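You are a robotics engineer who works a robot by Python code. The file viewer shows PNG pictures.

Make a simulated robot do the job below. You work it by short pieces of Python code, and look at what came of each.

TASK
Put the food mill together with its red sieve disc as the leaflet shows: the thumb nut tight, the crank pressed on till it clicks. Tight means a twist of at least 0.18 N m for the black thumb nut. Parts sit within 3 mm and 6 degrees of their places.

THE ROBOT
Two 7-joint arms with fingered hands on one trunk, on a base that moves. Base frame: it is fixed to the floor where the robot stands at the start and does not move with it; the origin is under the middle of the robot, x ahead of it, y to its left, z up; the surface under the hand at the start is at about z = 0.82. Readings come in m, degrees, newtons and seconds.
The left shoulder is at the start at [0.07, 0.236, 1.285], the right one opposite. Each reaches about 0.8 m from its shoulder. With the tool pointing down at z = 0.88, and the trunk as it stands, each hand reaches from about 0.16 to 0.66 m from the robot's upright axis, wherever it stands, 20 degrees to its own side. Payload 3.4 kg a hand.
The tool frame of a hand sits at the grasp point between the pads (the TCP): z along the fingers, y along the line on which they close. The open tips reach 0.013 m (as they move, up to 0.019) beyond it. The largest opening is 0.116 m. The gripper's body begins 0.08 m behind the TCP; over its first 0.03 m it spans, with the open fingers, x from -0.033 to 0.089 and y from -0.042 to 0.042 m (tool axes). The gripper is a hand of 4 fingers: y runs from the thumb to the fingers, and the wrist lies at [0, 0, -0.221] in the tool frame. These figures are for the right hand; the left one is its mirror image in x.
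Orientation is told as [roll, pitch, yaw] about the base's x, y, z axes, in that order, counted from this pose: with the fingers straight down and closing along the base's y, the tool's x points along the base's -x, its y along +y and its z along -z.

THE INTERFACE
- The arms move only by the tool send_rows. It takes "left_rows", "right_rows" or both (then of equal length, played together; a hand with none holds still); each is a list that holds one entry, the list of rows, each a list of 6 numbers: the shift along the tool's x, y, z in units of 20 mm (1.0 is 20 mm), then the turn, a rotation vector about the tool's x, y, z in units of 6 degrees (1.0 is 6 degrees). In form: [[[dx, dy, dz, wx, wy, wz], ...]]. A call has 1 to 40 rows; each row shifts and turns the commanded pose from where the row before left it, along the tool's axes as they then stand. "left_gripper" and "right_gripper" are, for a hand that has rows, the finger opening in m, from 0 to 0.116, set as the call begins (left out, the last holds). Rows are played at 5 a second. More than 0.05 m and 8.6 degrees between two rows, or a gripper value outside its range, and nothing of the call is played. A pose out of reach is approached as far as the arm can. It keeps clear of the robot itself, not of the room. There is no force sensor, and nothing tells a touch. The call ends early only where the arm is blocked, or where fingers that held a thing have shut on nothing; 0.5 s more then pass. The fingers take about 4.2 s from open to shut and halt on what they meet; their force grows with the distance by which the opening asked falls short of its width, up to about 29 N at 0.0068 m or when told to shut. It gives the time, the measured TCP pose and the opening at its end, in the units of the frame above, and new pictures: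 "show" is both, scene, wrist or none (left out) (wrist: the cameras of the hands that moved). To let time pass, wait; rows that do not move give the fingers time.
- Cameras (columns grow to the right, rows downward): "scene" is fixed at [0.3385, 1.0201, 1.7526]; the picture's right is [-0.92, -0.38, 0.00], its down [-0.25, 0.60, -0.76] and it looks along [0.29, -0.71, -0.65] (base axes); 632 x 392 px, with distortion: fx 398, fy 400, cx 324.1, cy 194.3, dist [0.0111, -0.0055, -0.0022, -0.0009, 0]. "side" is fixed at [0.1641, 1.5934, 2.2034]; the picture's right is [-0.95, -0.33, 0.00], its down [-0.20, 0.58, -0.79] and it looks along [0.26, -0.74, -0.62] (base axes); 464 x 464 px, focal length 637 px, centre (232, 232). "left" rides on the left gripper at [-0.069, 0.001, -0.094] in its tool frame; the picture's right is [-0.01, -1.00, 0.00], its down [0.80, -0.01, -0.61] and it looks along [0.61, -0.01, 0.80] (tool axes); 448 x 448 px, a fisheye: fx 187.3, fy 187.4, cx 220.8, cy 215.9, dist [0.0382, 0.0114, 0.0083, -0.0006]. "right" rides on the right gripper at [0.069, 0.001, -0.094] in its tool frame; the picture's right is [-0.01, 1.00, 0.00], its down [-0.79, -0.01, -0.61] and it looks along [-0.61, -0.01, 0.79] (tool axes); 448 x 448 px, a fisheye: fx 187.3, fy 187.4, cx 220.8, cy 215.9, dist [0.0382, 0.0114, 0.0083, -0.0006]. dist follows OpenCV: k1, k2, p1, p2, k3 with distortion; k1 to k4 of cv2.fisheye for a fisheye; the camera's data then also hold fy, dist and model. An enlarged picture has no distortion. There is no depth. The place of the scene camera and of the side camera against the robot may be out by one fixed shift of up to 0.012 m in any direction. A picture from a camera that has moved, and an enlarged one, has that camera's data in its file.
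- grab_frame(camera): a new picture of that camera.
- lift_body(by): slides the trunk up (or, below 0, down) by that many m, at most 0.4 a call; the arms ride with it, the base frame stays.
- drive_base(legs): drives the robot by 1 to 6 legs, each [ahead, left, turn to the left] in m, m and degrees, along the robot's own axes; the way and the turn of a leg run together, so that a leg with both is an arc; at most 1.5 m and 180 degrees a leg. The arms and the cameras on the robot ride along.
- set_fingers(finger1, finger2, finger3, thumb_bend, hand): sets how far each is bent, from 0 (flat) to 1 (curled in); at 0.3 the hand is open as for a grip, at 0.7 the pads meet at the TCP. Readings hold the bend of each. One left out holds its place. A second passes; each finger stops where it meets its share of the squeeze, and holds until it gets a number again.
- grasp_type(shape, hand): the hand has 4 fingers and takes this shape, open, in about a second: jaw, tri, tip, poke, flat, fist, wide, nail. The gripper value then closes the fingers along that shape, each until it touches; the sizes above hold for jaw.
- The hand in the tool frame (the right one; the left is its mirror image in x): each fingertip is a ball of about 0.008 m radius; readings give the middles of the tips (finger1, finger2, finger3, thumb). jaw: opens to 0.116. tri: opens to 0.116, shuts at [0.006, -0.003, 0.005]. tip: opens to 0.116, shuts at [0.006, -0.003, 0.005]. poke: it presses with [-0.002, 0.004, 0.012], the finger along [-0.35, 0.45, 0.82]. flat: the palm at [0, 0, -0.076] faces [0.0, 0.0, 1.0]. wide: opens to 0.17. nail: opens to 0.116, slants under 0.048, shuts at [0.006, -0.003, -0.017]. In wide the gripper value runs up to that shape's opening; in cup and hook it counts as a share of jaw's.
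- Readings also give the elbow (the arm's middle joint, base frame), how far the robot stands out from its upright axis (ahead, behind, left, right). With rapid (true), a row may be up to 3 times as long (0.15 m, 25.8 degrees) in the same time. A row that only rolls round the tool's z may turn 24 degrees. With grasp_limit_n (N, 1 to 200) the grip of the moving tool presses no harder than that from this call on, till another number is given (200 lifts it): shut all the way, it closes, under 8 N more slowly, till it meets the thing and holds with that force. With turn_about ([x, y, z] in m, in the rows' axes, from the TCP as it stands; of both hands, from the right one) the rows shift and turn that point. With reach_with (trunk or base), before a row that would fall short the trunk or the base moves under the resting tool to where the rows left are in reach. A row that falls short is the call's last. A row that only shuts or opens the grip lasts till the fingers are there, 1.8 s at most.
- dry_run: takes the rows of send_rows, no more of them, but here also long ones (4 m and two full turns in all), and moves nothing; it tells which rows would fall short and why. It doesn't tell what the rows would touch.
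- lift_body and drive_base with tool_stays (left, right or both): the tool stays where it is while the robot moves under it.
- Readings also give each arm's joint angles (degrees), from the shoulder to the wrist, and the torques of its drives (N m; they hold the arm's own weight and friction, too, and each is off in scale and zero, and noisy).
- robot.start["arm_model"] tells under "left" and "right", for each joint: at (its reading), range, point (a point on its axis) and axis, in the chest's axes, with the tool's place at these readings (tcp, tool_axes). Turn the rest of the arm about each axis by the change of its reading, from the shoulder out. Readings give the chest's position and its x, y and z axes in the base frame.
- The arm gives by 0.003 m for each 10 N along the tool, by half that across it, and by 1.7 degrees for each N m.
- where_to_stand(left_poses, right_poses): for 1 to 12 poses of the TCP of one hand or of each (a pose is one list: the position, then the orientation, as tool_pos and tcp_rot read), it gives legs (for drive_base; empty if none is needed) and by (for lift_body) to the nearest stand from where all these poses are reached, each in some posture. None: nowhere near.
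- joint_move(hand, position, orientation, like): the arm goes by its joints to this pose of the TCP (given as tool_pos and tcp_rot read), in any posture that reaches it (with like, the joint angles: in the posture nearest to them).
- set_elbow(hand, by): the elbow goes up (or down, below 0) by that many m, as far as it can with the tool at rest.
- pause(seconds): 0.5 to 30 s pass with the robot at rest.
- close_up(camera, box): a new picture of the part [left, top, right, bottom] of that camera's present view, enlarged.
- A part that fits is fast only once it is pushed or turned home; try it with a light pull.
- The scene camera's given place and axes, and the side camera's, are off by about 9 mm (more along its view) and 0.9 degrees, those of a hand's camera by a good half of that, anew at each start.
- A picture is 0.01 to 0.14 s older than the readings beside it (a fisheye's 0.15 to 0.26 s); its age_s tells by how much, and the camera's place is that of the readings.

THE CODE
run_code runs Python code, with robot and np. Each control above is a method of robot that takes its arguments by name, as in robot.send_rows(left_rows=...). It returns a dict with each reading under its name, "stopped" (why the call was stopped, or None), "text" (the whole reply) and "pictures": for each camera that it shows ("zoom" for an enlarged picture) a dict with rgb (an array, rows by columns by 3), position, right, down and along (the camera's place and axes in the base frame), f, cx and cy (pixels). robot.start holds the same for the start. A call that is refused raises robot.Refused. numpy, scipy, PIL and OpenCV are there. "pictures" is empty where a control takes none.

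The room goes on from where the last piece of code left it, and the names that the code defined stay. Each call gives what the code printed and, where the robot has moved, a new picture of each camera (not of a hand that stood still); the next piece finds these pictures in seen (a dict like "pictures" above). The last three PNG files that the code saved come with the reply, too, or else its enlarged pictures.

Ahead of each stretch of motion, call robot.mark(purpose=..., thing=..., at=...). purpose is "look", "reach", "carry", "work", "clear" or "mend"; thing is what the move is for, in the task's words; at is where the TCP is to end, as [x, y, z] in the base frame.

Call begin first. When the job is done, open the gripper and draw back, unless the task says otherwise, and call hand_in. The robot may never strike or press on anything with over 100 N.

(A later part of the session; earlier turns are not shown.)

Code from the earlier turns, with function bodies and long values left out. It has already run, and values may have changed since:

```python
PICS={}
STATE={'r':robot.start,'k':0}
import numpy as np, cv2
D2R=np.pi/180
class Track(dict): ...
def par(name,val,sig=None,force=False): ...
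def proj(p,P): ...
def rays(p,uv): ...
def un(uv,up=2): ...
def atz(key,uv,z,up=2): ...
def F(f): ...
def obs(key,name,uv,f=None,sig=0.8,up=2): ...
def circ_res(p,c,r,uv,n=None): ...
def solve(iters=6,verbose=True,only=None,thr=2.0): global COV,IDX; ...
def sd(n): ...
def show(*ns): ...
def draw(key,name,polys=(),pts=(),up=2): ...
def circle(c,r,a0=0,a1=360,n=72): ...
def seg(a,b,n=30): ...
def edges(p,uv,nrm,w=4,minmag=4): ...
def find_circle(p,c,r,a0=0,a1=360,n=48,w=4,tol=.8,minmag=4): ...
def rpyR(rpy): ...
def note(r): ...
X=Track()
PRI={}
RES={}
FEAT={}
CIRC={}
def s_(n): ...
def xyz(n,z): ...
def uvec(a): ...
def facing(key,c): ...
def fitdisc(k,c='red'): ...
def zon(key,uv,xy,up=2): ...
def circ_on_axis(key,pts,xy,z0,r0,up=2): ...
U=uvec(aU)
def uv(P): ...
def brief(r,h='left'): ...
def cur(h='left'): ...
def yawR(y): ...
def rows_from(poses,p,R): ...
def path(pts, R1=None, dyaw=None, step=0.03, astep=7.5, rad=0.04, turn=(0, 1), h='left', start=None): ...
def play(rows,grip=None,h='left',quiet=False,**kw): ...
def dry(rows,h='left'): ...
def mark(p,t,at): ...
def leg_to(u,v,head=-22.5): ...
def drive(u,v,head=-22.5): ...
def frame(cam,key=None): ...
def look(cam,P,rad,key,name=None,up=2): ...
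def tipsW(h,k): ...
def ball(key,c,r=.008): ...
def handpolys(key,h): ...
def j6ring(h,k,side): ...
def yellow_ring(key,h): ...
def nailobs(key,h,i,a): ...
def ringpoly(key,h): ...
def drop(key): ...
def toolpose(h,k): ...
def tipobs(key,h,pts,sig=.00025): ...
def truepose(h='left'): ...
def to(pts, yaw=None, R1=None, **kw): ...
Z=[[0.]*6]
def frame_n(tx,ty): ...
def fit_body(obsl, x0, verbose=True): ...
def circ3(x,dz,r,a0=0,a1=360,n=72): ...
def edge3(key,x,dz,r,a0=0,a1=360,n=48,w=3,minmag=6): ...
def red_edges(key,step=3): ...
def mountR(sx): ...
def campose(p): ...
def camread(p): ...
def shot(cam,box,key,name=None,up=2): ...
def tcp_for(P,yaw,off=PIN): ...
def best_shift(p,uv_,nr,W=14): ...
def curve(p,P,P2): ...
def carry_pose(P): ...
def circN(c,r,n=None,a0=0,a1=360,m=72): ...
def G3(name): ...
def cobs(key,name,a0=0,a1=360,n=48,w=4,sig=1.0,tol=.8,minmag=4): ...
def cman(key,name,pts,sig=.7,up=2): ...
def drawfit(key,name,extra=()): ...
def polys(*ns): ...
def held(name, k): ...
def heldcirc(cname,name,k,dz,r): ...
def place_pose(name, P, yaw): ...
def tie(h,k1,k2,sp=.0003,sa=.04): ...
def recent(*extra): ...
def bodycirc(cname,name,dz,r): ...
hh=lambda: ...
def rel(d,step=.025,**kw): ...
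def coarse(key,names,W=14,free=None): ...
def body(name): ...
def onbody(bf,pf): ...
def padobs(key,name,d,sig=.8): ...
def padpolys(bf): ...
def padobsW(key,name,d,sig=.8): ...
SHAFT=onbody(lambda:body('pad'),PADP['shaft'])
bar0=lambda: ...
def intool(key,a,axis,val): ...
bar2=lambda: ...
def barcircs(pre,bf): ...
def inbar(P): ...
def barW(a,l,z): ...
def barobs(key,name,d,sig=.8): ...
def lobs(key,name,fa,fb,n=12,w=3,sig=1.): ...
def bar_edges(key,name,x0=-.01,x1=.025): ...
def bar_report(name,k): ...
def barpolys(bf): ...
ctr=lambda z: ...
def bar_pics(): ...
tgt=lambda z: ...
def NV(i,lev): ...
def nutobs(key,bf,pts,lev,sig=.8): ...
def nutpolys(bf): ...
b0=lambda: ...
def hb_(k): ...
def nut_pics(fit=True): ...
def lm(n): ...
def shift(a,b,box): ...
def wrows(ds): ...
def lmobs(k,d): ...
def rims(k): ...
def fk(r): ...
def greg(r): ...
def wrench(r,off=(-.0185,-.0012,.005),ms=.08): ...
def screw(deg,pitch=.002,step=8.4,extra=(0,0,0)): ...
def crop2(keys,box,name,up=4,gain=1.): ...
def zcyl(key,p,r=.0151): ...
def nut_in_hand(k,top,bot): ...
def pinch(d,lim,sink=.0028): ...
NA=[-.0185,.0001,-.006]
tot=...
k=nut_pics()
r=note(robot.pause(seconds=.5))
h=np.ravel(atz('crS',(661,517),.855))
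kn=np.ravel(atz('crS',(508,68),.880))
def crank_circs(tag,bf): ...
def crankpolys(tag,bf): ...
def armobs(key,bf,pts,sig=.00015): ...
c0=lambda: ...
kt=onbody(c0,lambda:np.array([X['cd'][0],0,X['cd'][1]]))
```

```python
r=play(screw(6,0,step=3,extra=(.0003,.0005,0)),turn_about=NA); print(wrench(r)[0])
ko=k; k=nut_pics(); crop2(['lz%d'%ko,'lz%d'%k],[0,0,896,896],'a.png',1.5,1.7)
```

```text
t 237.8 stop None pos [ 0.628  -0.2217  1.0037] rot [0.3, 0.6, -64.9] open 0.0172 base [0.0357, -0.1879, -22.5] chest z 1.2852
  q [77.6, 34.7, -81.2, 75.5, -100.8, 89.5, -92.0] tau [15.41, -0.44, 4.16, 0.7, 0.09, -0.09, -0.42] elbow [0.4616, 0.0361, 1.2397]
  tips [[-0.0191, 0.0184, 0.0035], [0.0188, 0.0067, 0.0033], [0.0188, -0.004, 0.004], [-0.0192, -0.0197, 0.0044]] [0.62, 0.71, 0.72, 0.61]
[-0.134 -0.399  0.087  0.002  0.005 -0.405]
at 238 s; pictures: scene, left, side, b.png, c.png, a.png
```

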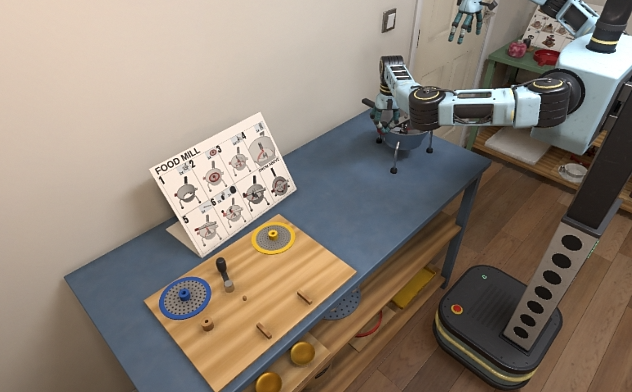

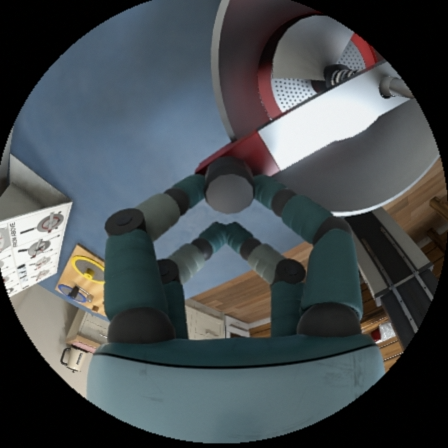

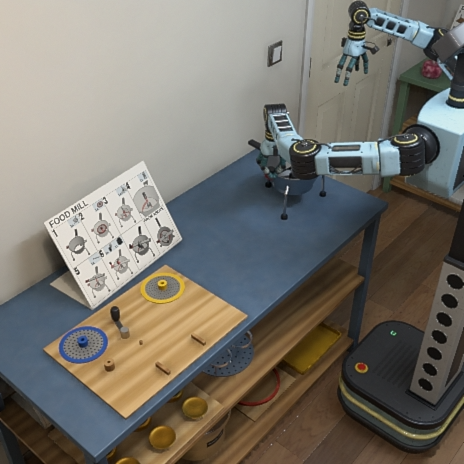

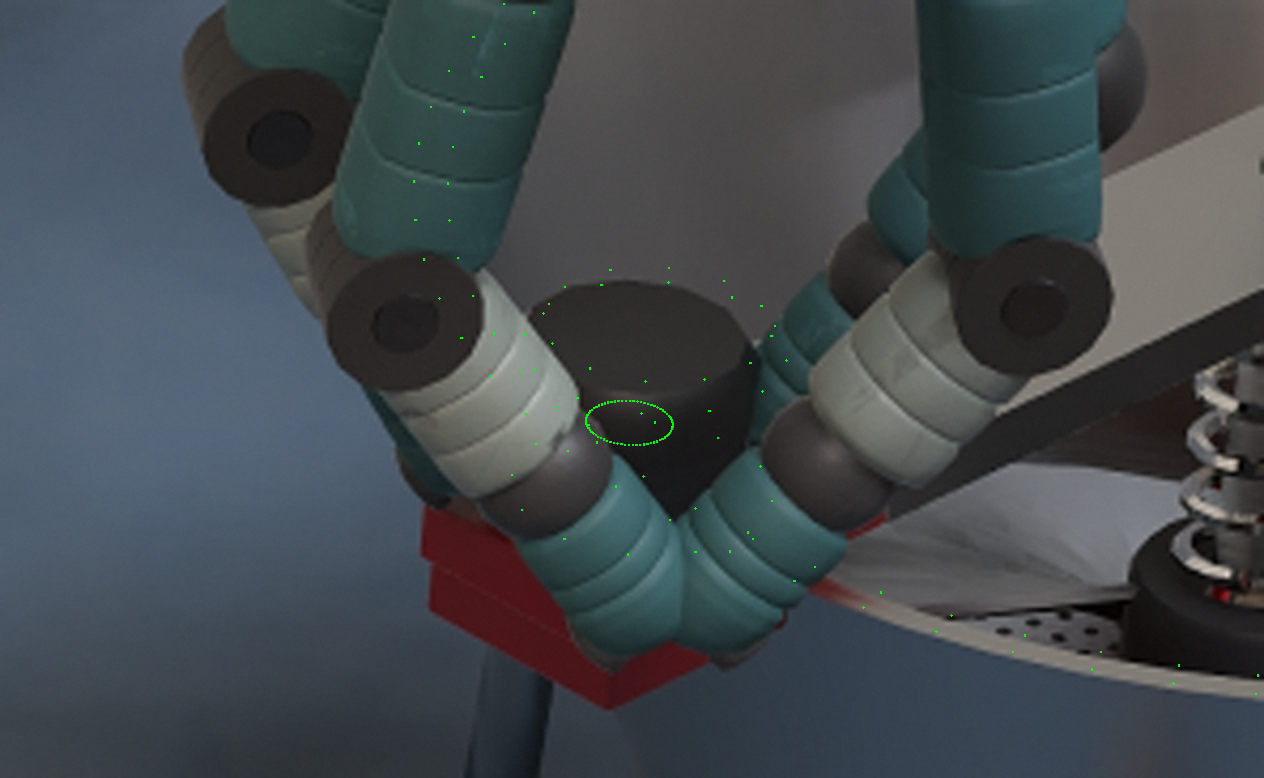

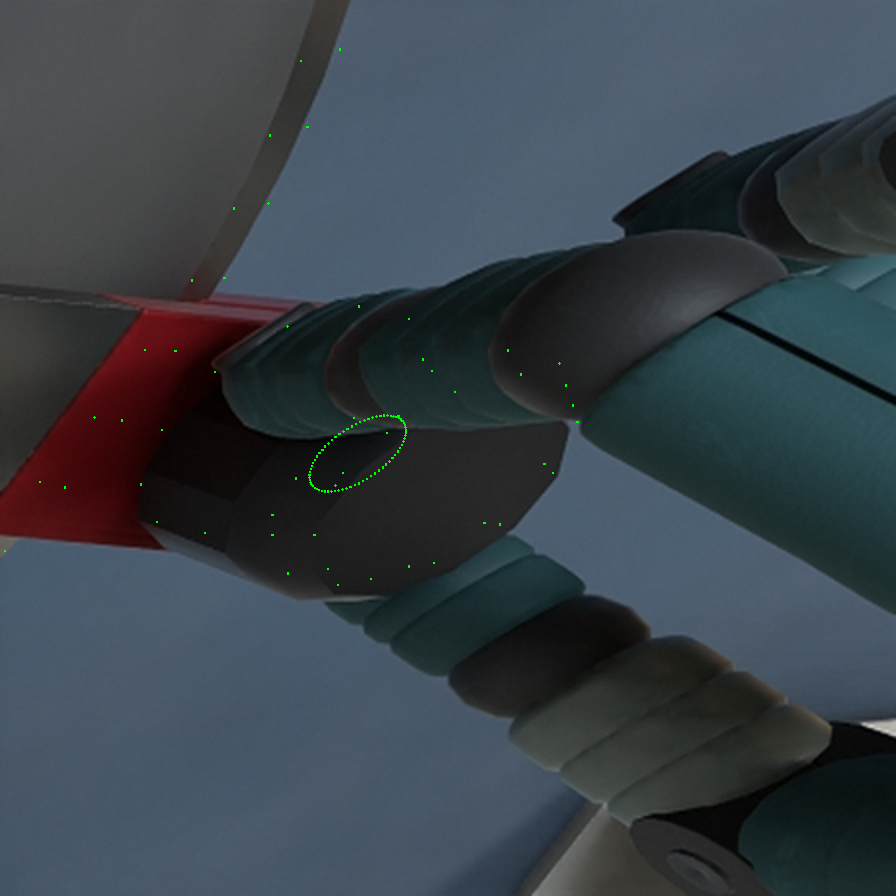

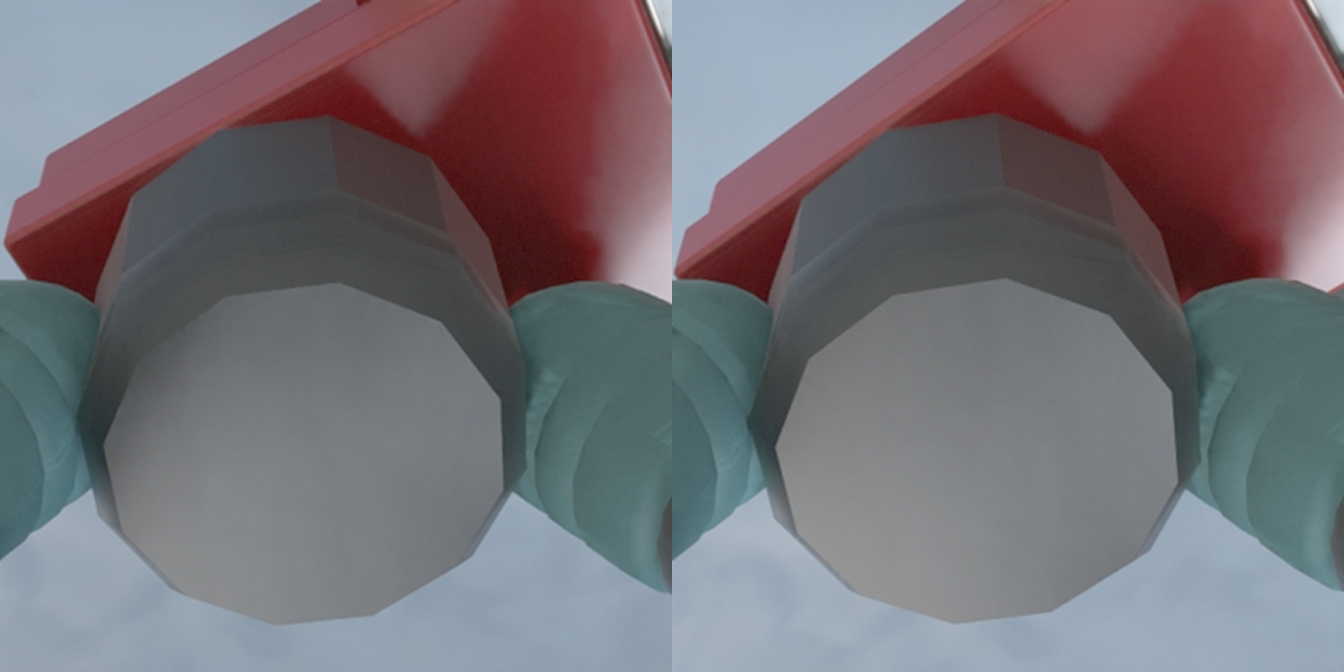

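```python
t,R=cur()
mark('clear','thumb nut',[t[0],t[1],1.065])
r=play(Z,grip=.043); print(wrench(r)[0])
assert r['left_opening']>.039
t,R=cur()
r=play(path([t+[0,0,.045],t+[0,0,.06]+.10*U],yawR(-10),step=.018,astep=8.4,rad=.025,turn=(.22,1)))
X['cd'][6]=.013; PRI['cd'][0][6]=.013
CY=X['cr0'][5]/D2R+180; cc,Rc=c0()
GC=cc+Rc[:,0]*.033; GC[2]=.852; print(GC,CY)
mark('reach','crank',GC)
r=drive(.24,.105)
k=STATE['k']
look('scene',(FEAT['stud']()+FEAT['pin']())/2,.14,'scW%d'%k,'a.png'); look('right',SHAFT(),.14,'rW%d'%k,'b.png'); look('scene',SHAFT()-[0,0,.015],.03,'scZ%d'%k,'c.png'); look('right',SHAFT(),.025,'rZ%d'%k); look('side',SHAFT()-[0,0,.015],.03,'sdZ%d'%k)
```

```text
t 239.1 stop None pos [ 0.6279 -0.2218  1.004 ] rot [0.4, 0.6, -65.6] open 0.0426 base [0.0357, -0.1879, -22.5] chest z 1.2862
  q [77.6, 34.7, -81.3, 75.6, -100.8, 89.5, -92.5] tau [14.89, 0.32, 4.01, 0.1, 0.05, -0.01, -0.01] elbow [0.4616, 0.0361, 1.2397]
  tips [[-0.0187, 0.0298, 0.0048], [0.0191, 0.0288, 0.0043], [0.0194, -0.0284, 0.0054], [-0.0177, -0.0301, 0.0045]] [0.55, 0.56, 0.56, 0.55]
[-0.029  0.023 -0.527 -0.01   0.015  0.002]
t 241.7 stop None pos [ 0.6672 -0.1299  1.0629] rot [0.0, 0.4, -10.0] open 0.0421 base [0.0357, -0.1879, -22.5] chest z 1.2862
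  q [81.0, 46.4, -75.7, 75.9, -98.0, 96.1, -48.8] tau [14.2, 0.83, 4.08, 0.36, 0.0, -0.02, 0.02] elbow [0.4512, 0.0871, 1.2594]
  tips [[-0.0187, 0.0298, 0.0048], [0.0189, 0.0296, 0.0045], [0.0194, -0.0284, 0.0054], [-0.0177, -0.0301, 0.0045]] [0.55, 0.56, 0.56, 0.56]
[0.8855 0.4589 0.852 ] 138.45793360918572
leg [0.0002 0.3999 0.    ] uv [0.2375 0.1034]
t 244.5 stop None pos [0.8235 0.2372 1.0643] rot [0.3, 0.3, -10.2] open 0.0421 base [0.1865, 0.1798, -23.1] chest z 1.2862
  q [81.0, 46.4, -75.7, 76.0, -98.0, 96.1, -48.8] tau [13.73, 1.2, 4.12, -0.4, 0.05, -0.04, -0.02] elbow [0.6115, 0.4568, 1.2595]
  tips [[-0.0187, 0.0298, 0.0048], [0.0189, 0.0296, 0.0045], [0.0194, -0.0284, 0.0054], [-0.0177, -0.0301, 0.0045]] [0.55, 0.56, 0.56, 0.56]
at 245 s; pictures: scene, right, left, side, a.png, b.png, c.png
```

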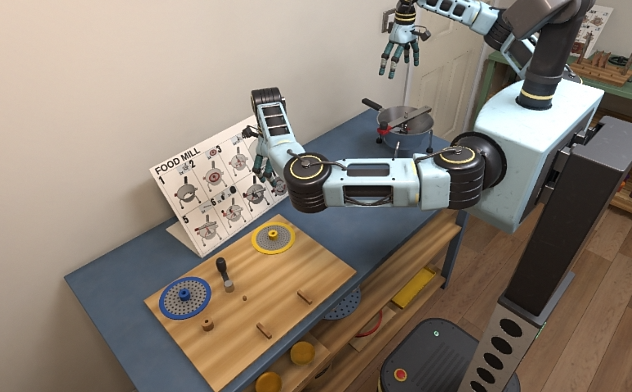

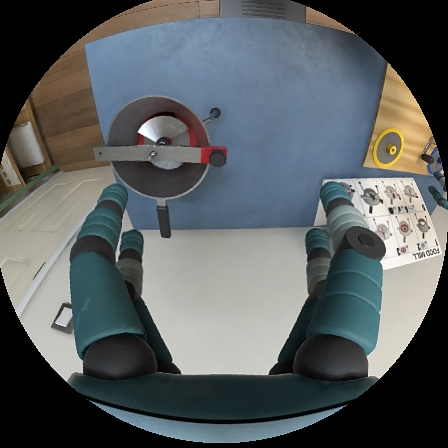

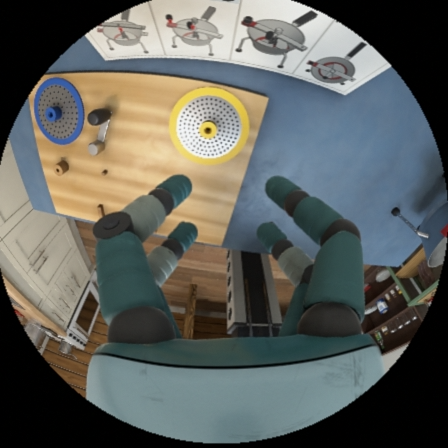

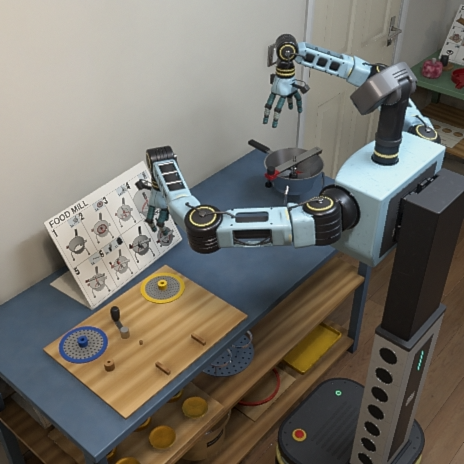

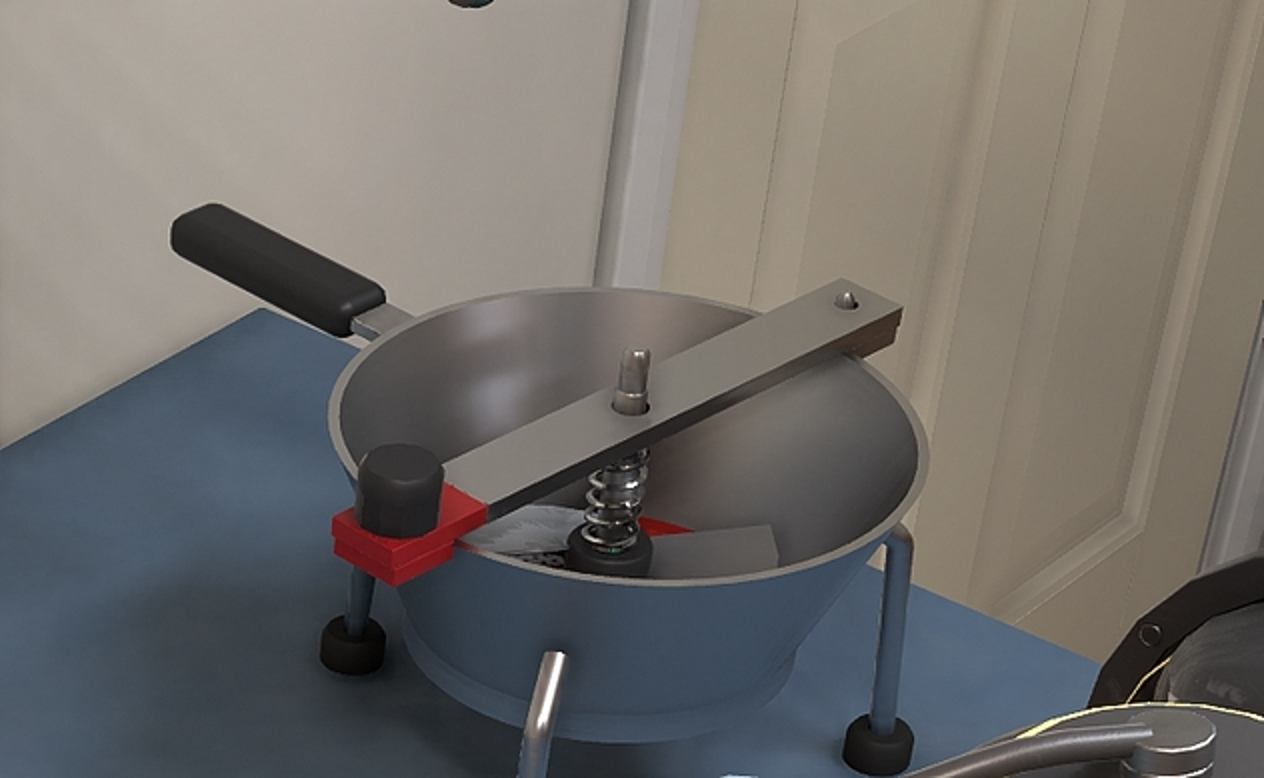

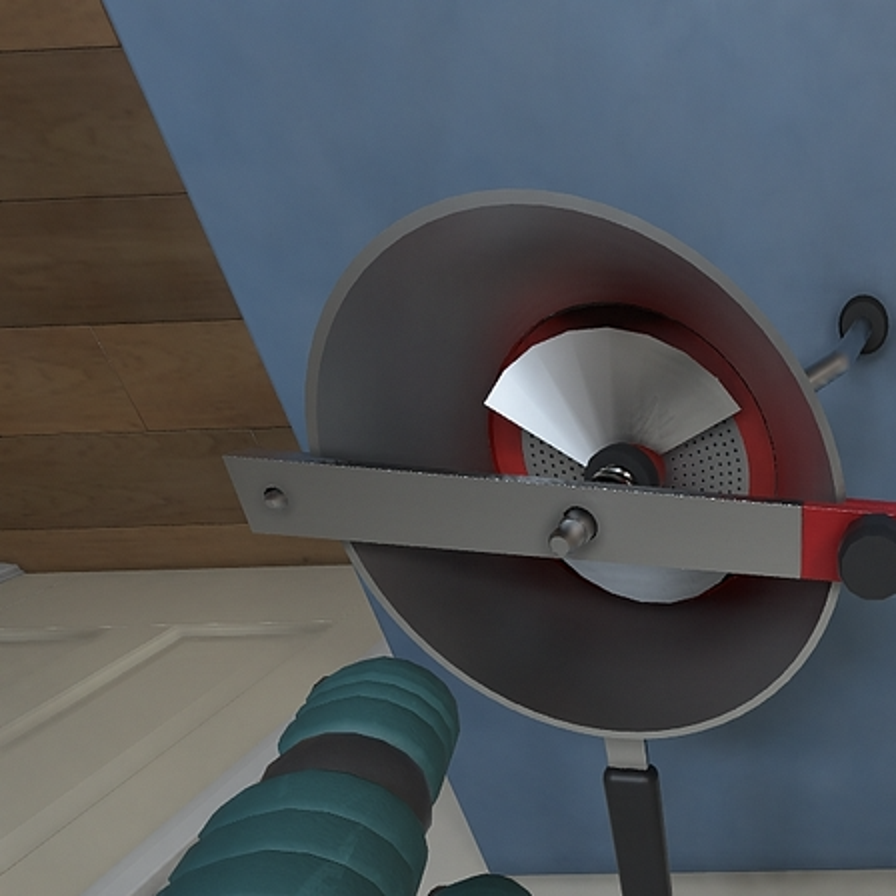

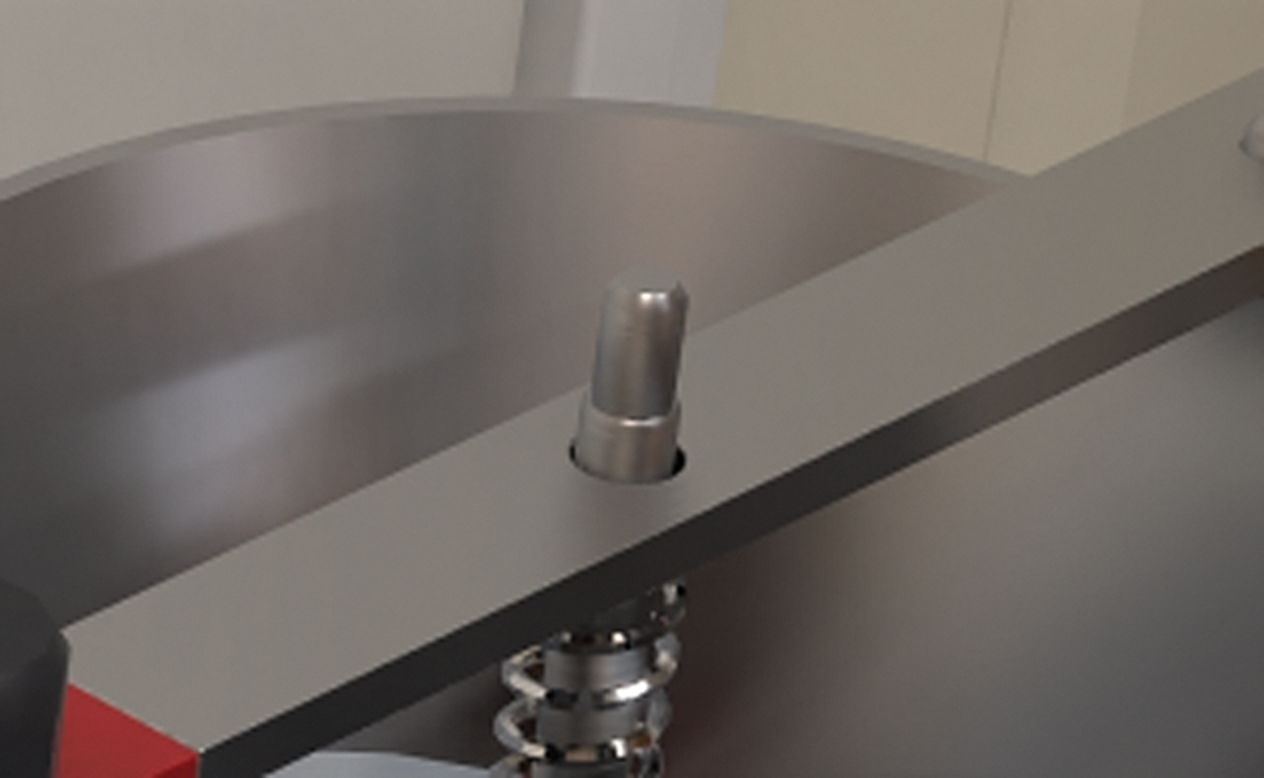

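```python
kW=k
rows=path([GC+[0,0,.11]-.01*U,GC+[0,0,.048]],yawR(CY),step=.03,astep=8.4,rad=.05,turn=(0,.97))
print(len(rows)); dry(rows)
r=play(rows,grip=.036)
k=STATE['k']
look('left',GC-[0,0,.005],.06,'l%d'%k); look('scene',GC+[0,0,.015],.07,'sc%d'%k)
draw('l%d'%k,'a.png',crankpolys('cr0',c0)+handpolys('l%d'%k,'left')); draw('sc%d'%k,'b.png',crankpolys('cr0',c0)+handpolys('sc%d'%k,'left'))
```

```text
22
22 rows: every row is in reach
left fingertips at the last pose, as now bent (base frame): [[0.853, 0.45, 0.894], [0.882, 0.425, 0.894], [0.92, 0.468, 0.894], [0.893, 0.494, 0.894]]
t 250.2 stop None pos [0.8854 0.4588 0.8979] rot [0.1, 0.1, 138.2] open 0.0345 base [0.1865, 0.1798, -23.1] chest z 1.2843
  q [62.6, 50.5, -71.2, 39.3, -98.7, 74.7, 58.3] tau [12.24, 4.76, 2.4, -0.05, 0.03, 0.06, 0.01] elbow [0.5907, 0.4839, 1.2027]
  tips [[-0.0194, 0.0248, 0.0051], [0.0191, 0.0265, 0.0048], [0.0189, -0.0262, 0.0051], [-0.0185, -0.0256, 0.0051]] [0.58, 0.58, 0.58, 0.58]
at 250 s; pictures: scene, left, side, a.png, b.png
```

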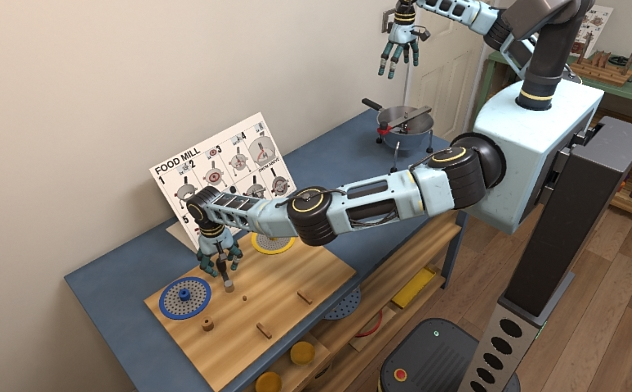

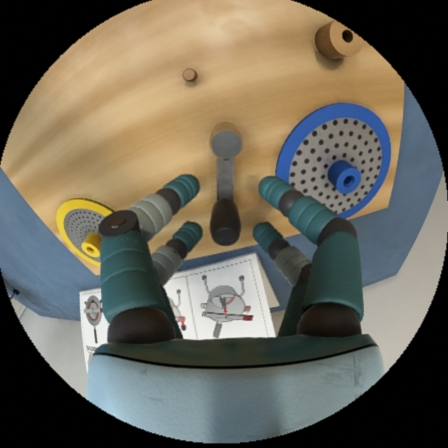

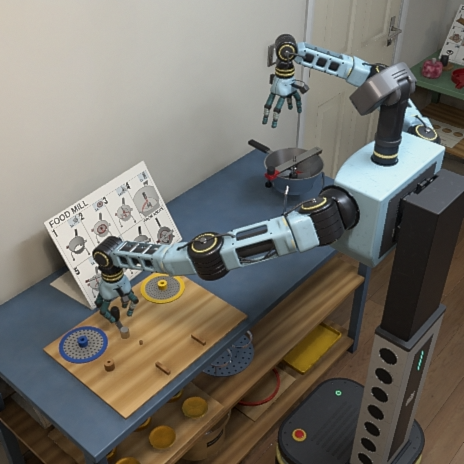

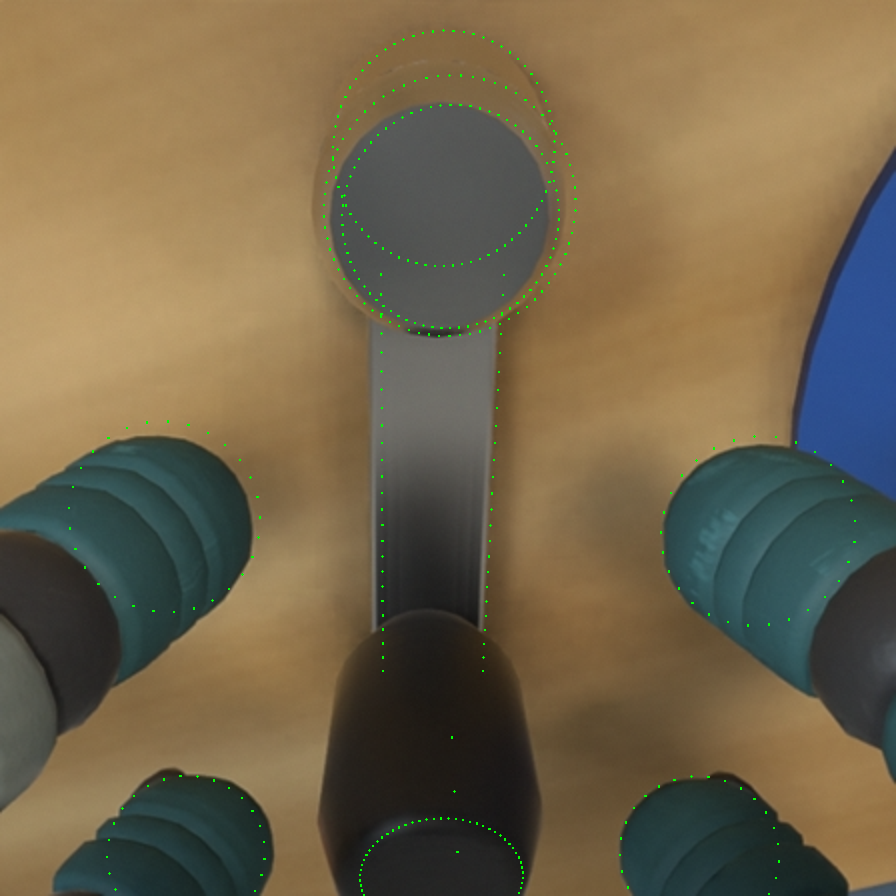

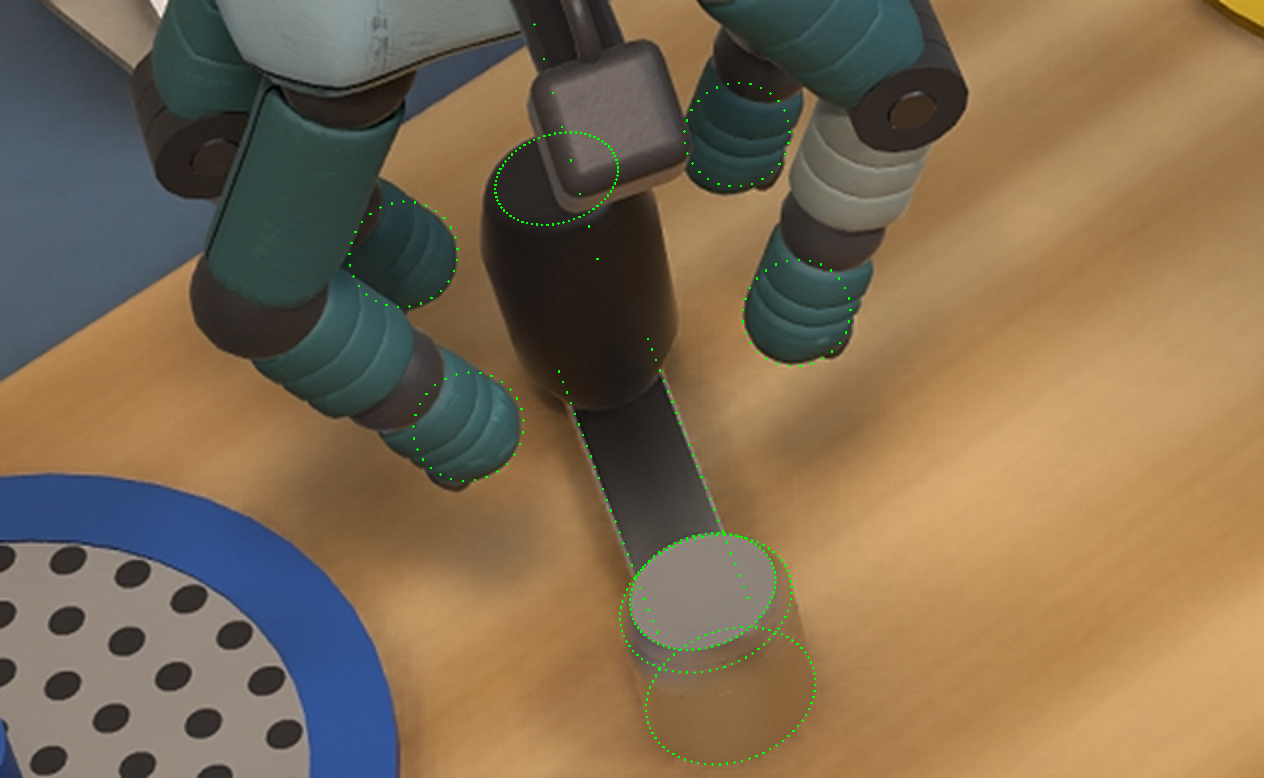

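```python
key='l%d'%k
cman(key,'cr0t',[(331,216),(549,218),(440,103),(437,327)])
armobs(key,c0,[(371,330),(374,620),(497,330),(481,620)])
shot('left',[260,85,405,235],'lb%d'%k); shot('left',[195,190,255,250],'lk%d'%k)
solve(4,False,only=recent('b_%d'%STATE['b']))
print(cobs(key,'cr0t',w=2),cobs('lb%d'%k,'blue_i',w=3))
solve(4,False,only=recent('b_%d'%STATE['b'],'cr0','cd')); print(X['cr0'],X['cr0'][5]/D2R,X['cd'])
t,R=truepose(); cc,Rc=c0(); print(t,R.T@(cc-t),R.T@(kt()-t))
draw(key,'a.png',crankpolys('cr0',c0)); draw('lk%d'%k,'b.png',crankpolys('cr0',c0)+[circN(kt()-[0,0,dz],.0135) for dz in (.01,.033)])
```

```text
48 22
[ 0.8609  0.4807  0.8548  0.0064  0.0014 -0.7245] -41.51270579587574 [ 0.0669  0.0265  0.0095  0.0074 -0.0191  0.026   0.013 ]
[0.8865 0.4593 0.8966] [-0.0334  0.0011  0.0417] [0.0337 0.0008 0.0157]
at 250 s; pictures: a.png, b.png
```

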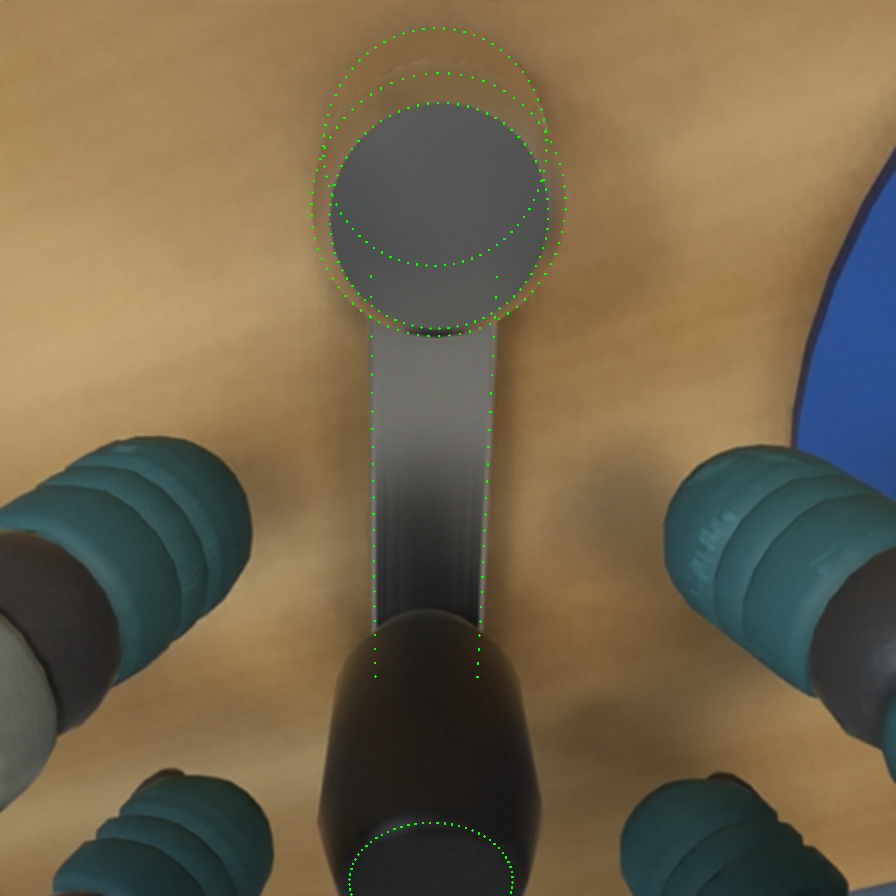

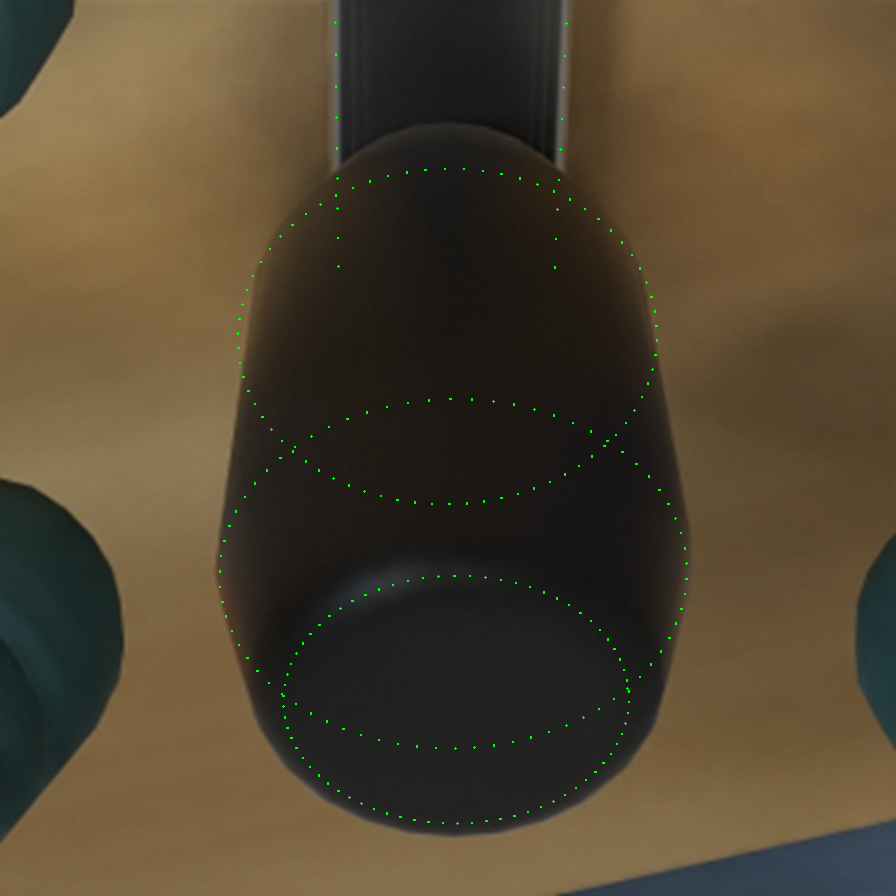

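```python
GC=cc+Rc[:,0]*.0333; GC[2]=.8523
r=play(to([GC+[0,0,.025],GC],yaw=X['cr0'][5]/D2R+180,step=.012,rad=.01))
k=STATE['k']; key='l%d'%k
shot('left',[150,115,305,290],key); look('scene',GC+[0,0,.0],.07,'sc%d'%k)
draw('l%d'%k,'a.png',crankpolys('cr0',c0)+handpolys('l%d'%k,'left')); draw('sc%d'%k,'b.png',crankpolys('cr0',c0)+handpolys('sc%d'%k,'left'))
```

```text
t 252.0 stop None pos [0.8872 0.4596 0.855 ] rot [0.2, 0.2, 138.7] open 0.0345 base [0.1865, 0.1798, -23.1] chest z 1.2847
  q [62.9, 35.6, -68.2, 11.7, -99.3, 69.6, 45.3] tau [13.98, 3.73, 0.8, 0.08, 0.02, 0.02, 0.03] elbow [0.6009, 0.415, 1.1876]
  tips [[-0.0194, 0.0248, 0.0051], [0.0191, 0.0265, 0.0048], [0.0189, -0.0262, 0.0051], [-0.0185, -0.0256, 0.0051]] [0.58, 0.58, 0.58, 0.58]
at 252 s; pictures: scene, left, side, a.png, b.png
```

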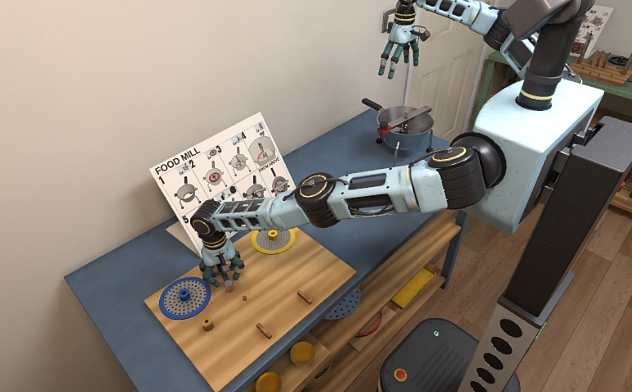

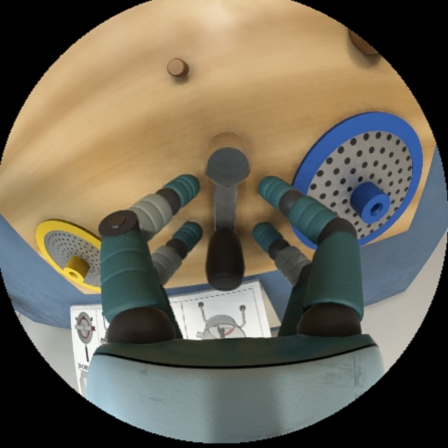

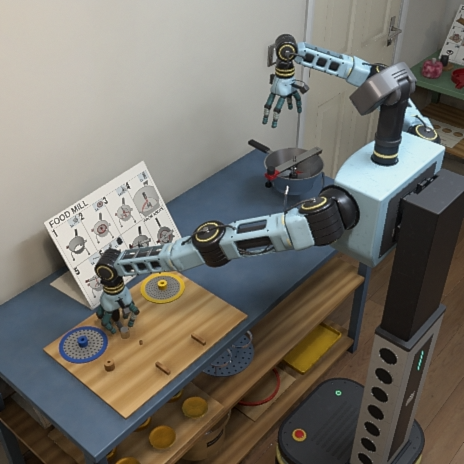

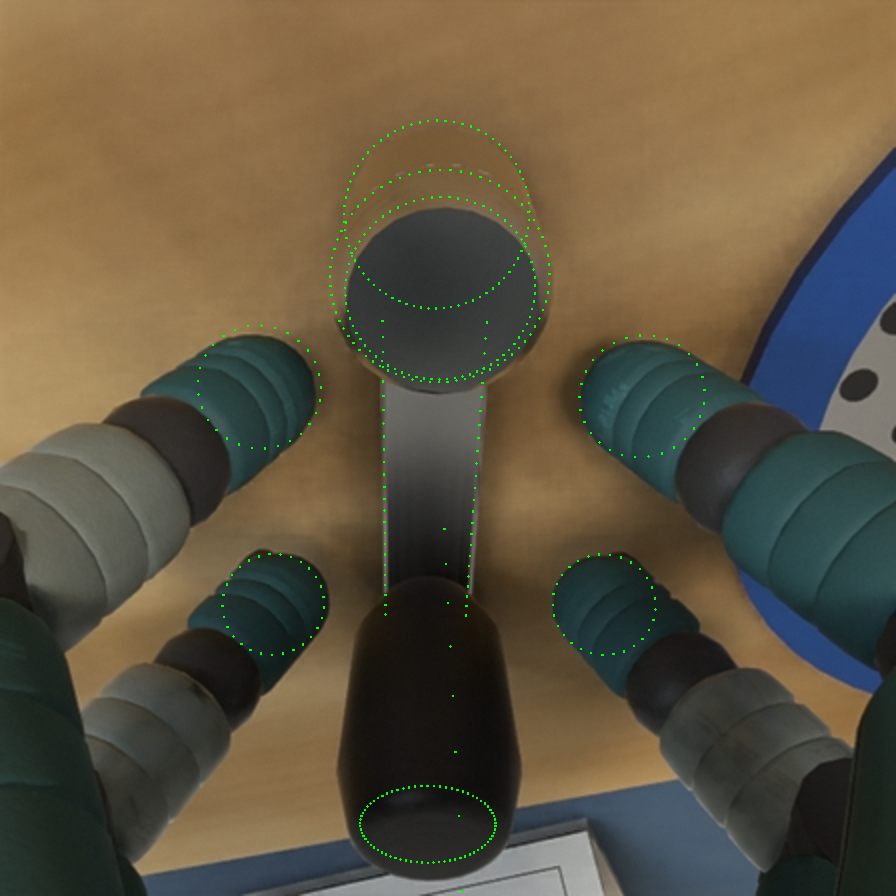

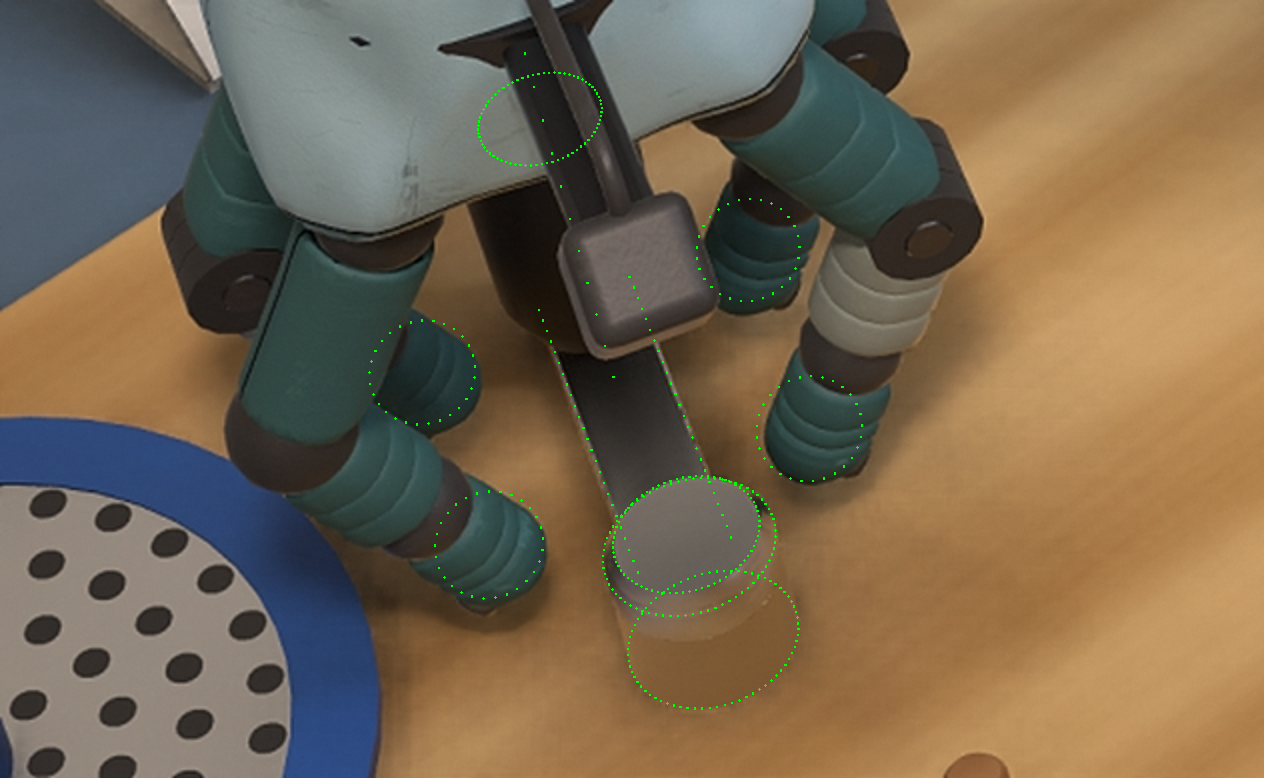

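```python
cman(key,'cr0t',[(346,301),(539,303),(443,207),(440,393)])
armobs(key,c0,[(382,400),(386,585),(484,400),(473,585)])
solve(4,False,only=recent()); print(cobs(key,'cr0t',w=2)); solve(3,False,only=recent())
t,R=truepose(); e=R.T@(cc-t); print(t,e,R.T@(kt()-t))
d=e-[-.0333,0,-.0025]; print(d)
assert np.abs(d).max()<.003
r=play([list(d/.02)+[0,0,0]]+Z*9,grip=0,grasp_limit_n=18); print(wrench(r)[0])
k=STATE['k']; key='l%d'%k
shot('left',[150,115,305,290],key,'a.png'); look('scene',GC+[0,0,.0],.07,'sc%d'%k)
draw('sc%d'%k,'b.png',crankpolys('cr0',c0))
```

```text
34
[0.8874 0.4593 0.8525] [-0.0341  0.0015 -0.0025] [ 0.0331  0.0018 -0.0284]
[-0.0008  0.0015  0.    ]
t 254.1 stop None pos [0.8845 0.4599 0.8533] rot [0.1, 0.1, 138.7] open 0.0069 base [0.1865, 0.1798, -23.1] chest z 1.2848
  q [61.0, 41.0, -71.1, 22.5, -97.4, 69.7, 50.9] tau [13.67, 3.97, 1.56, -0.44, 0.05, 0.01, -0.02] elbow [0.5974, 0.4435, 1.1839]
  tips [[-0.0189, 0.0093, 0.004], [0.0189, 0.0093, 0.0026], [0.0182, -0.0069, 0.0034], [-0.0165, -0.0091, 0.0036]] [0.69, 0.7, 0.71, 0.68]
[ 0.373 -0.502  3.879 -0.036  0.001 -0.002]
at 254 s; pictures: scene, left, side, a.png, b.png
```

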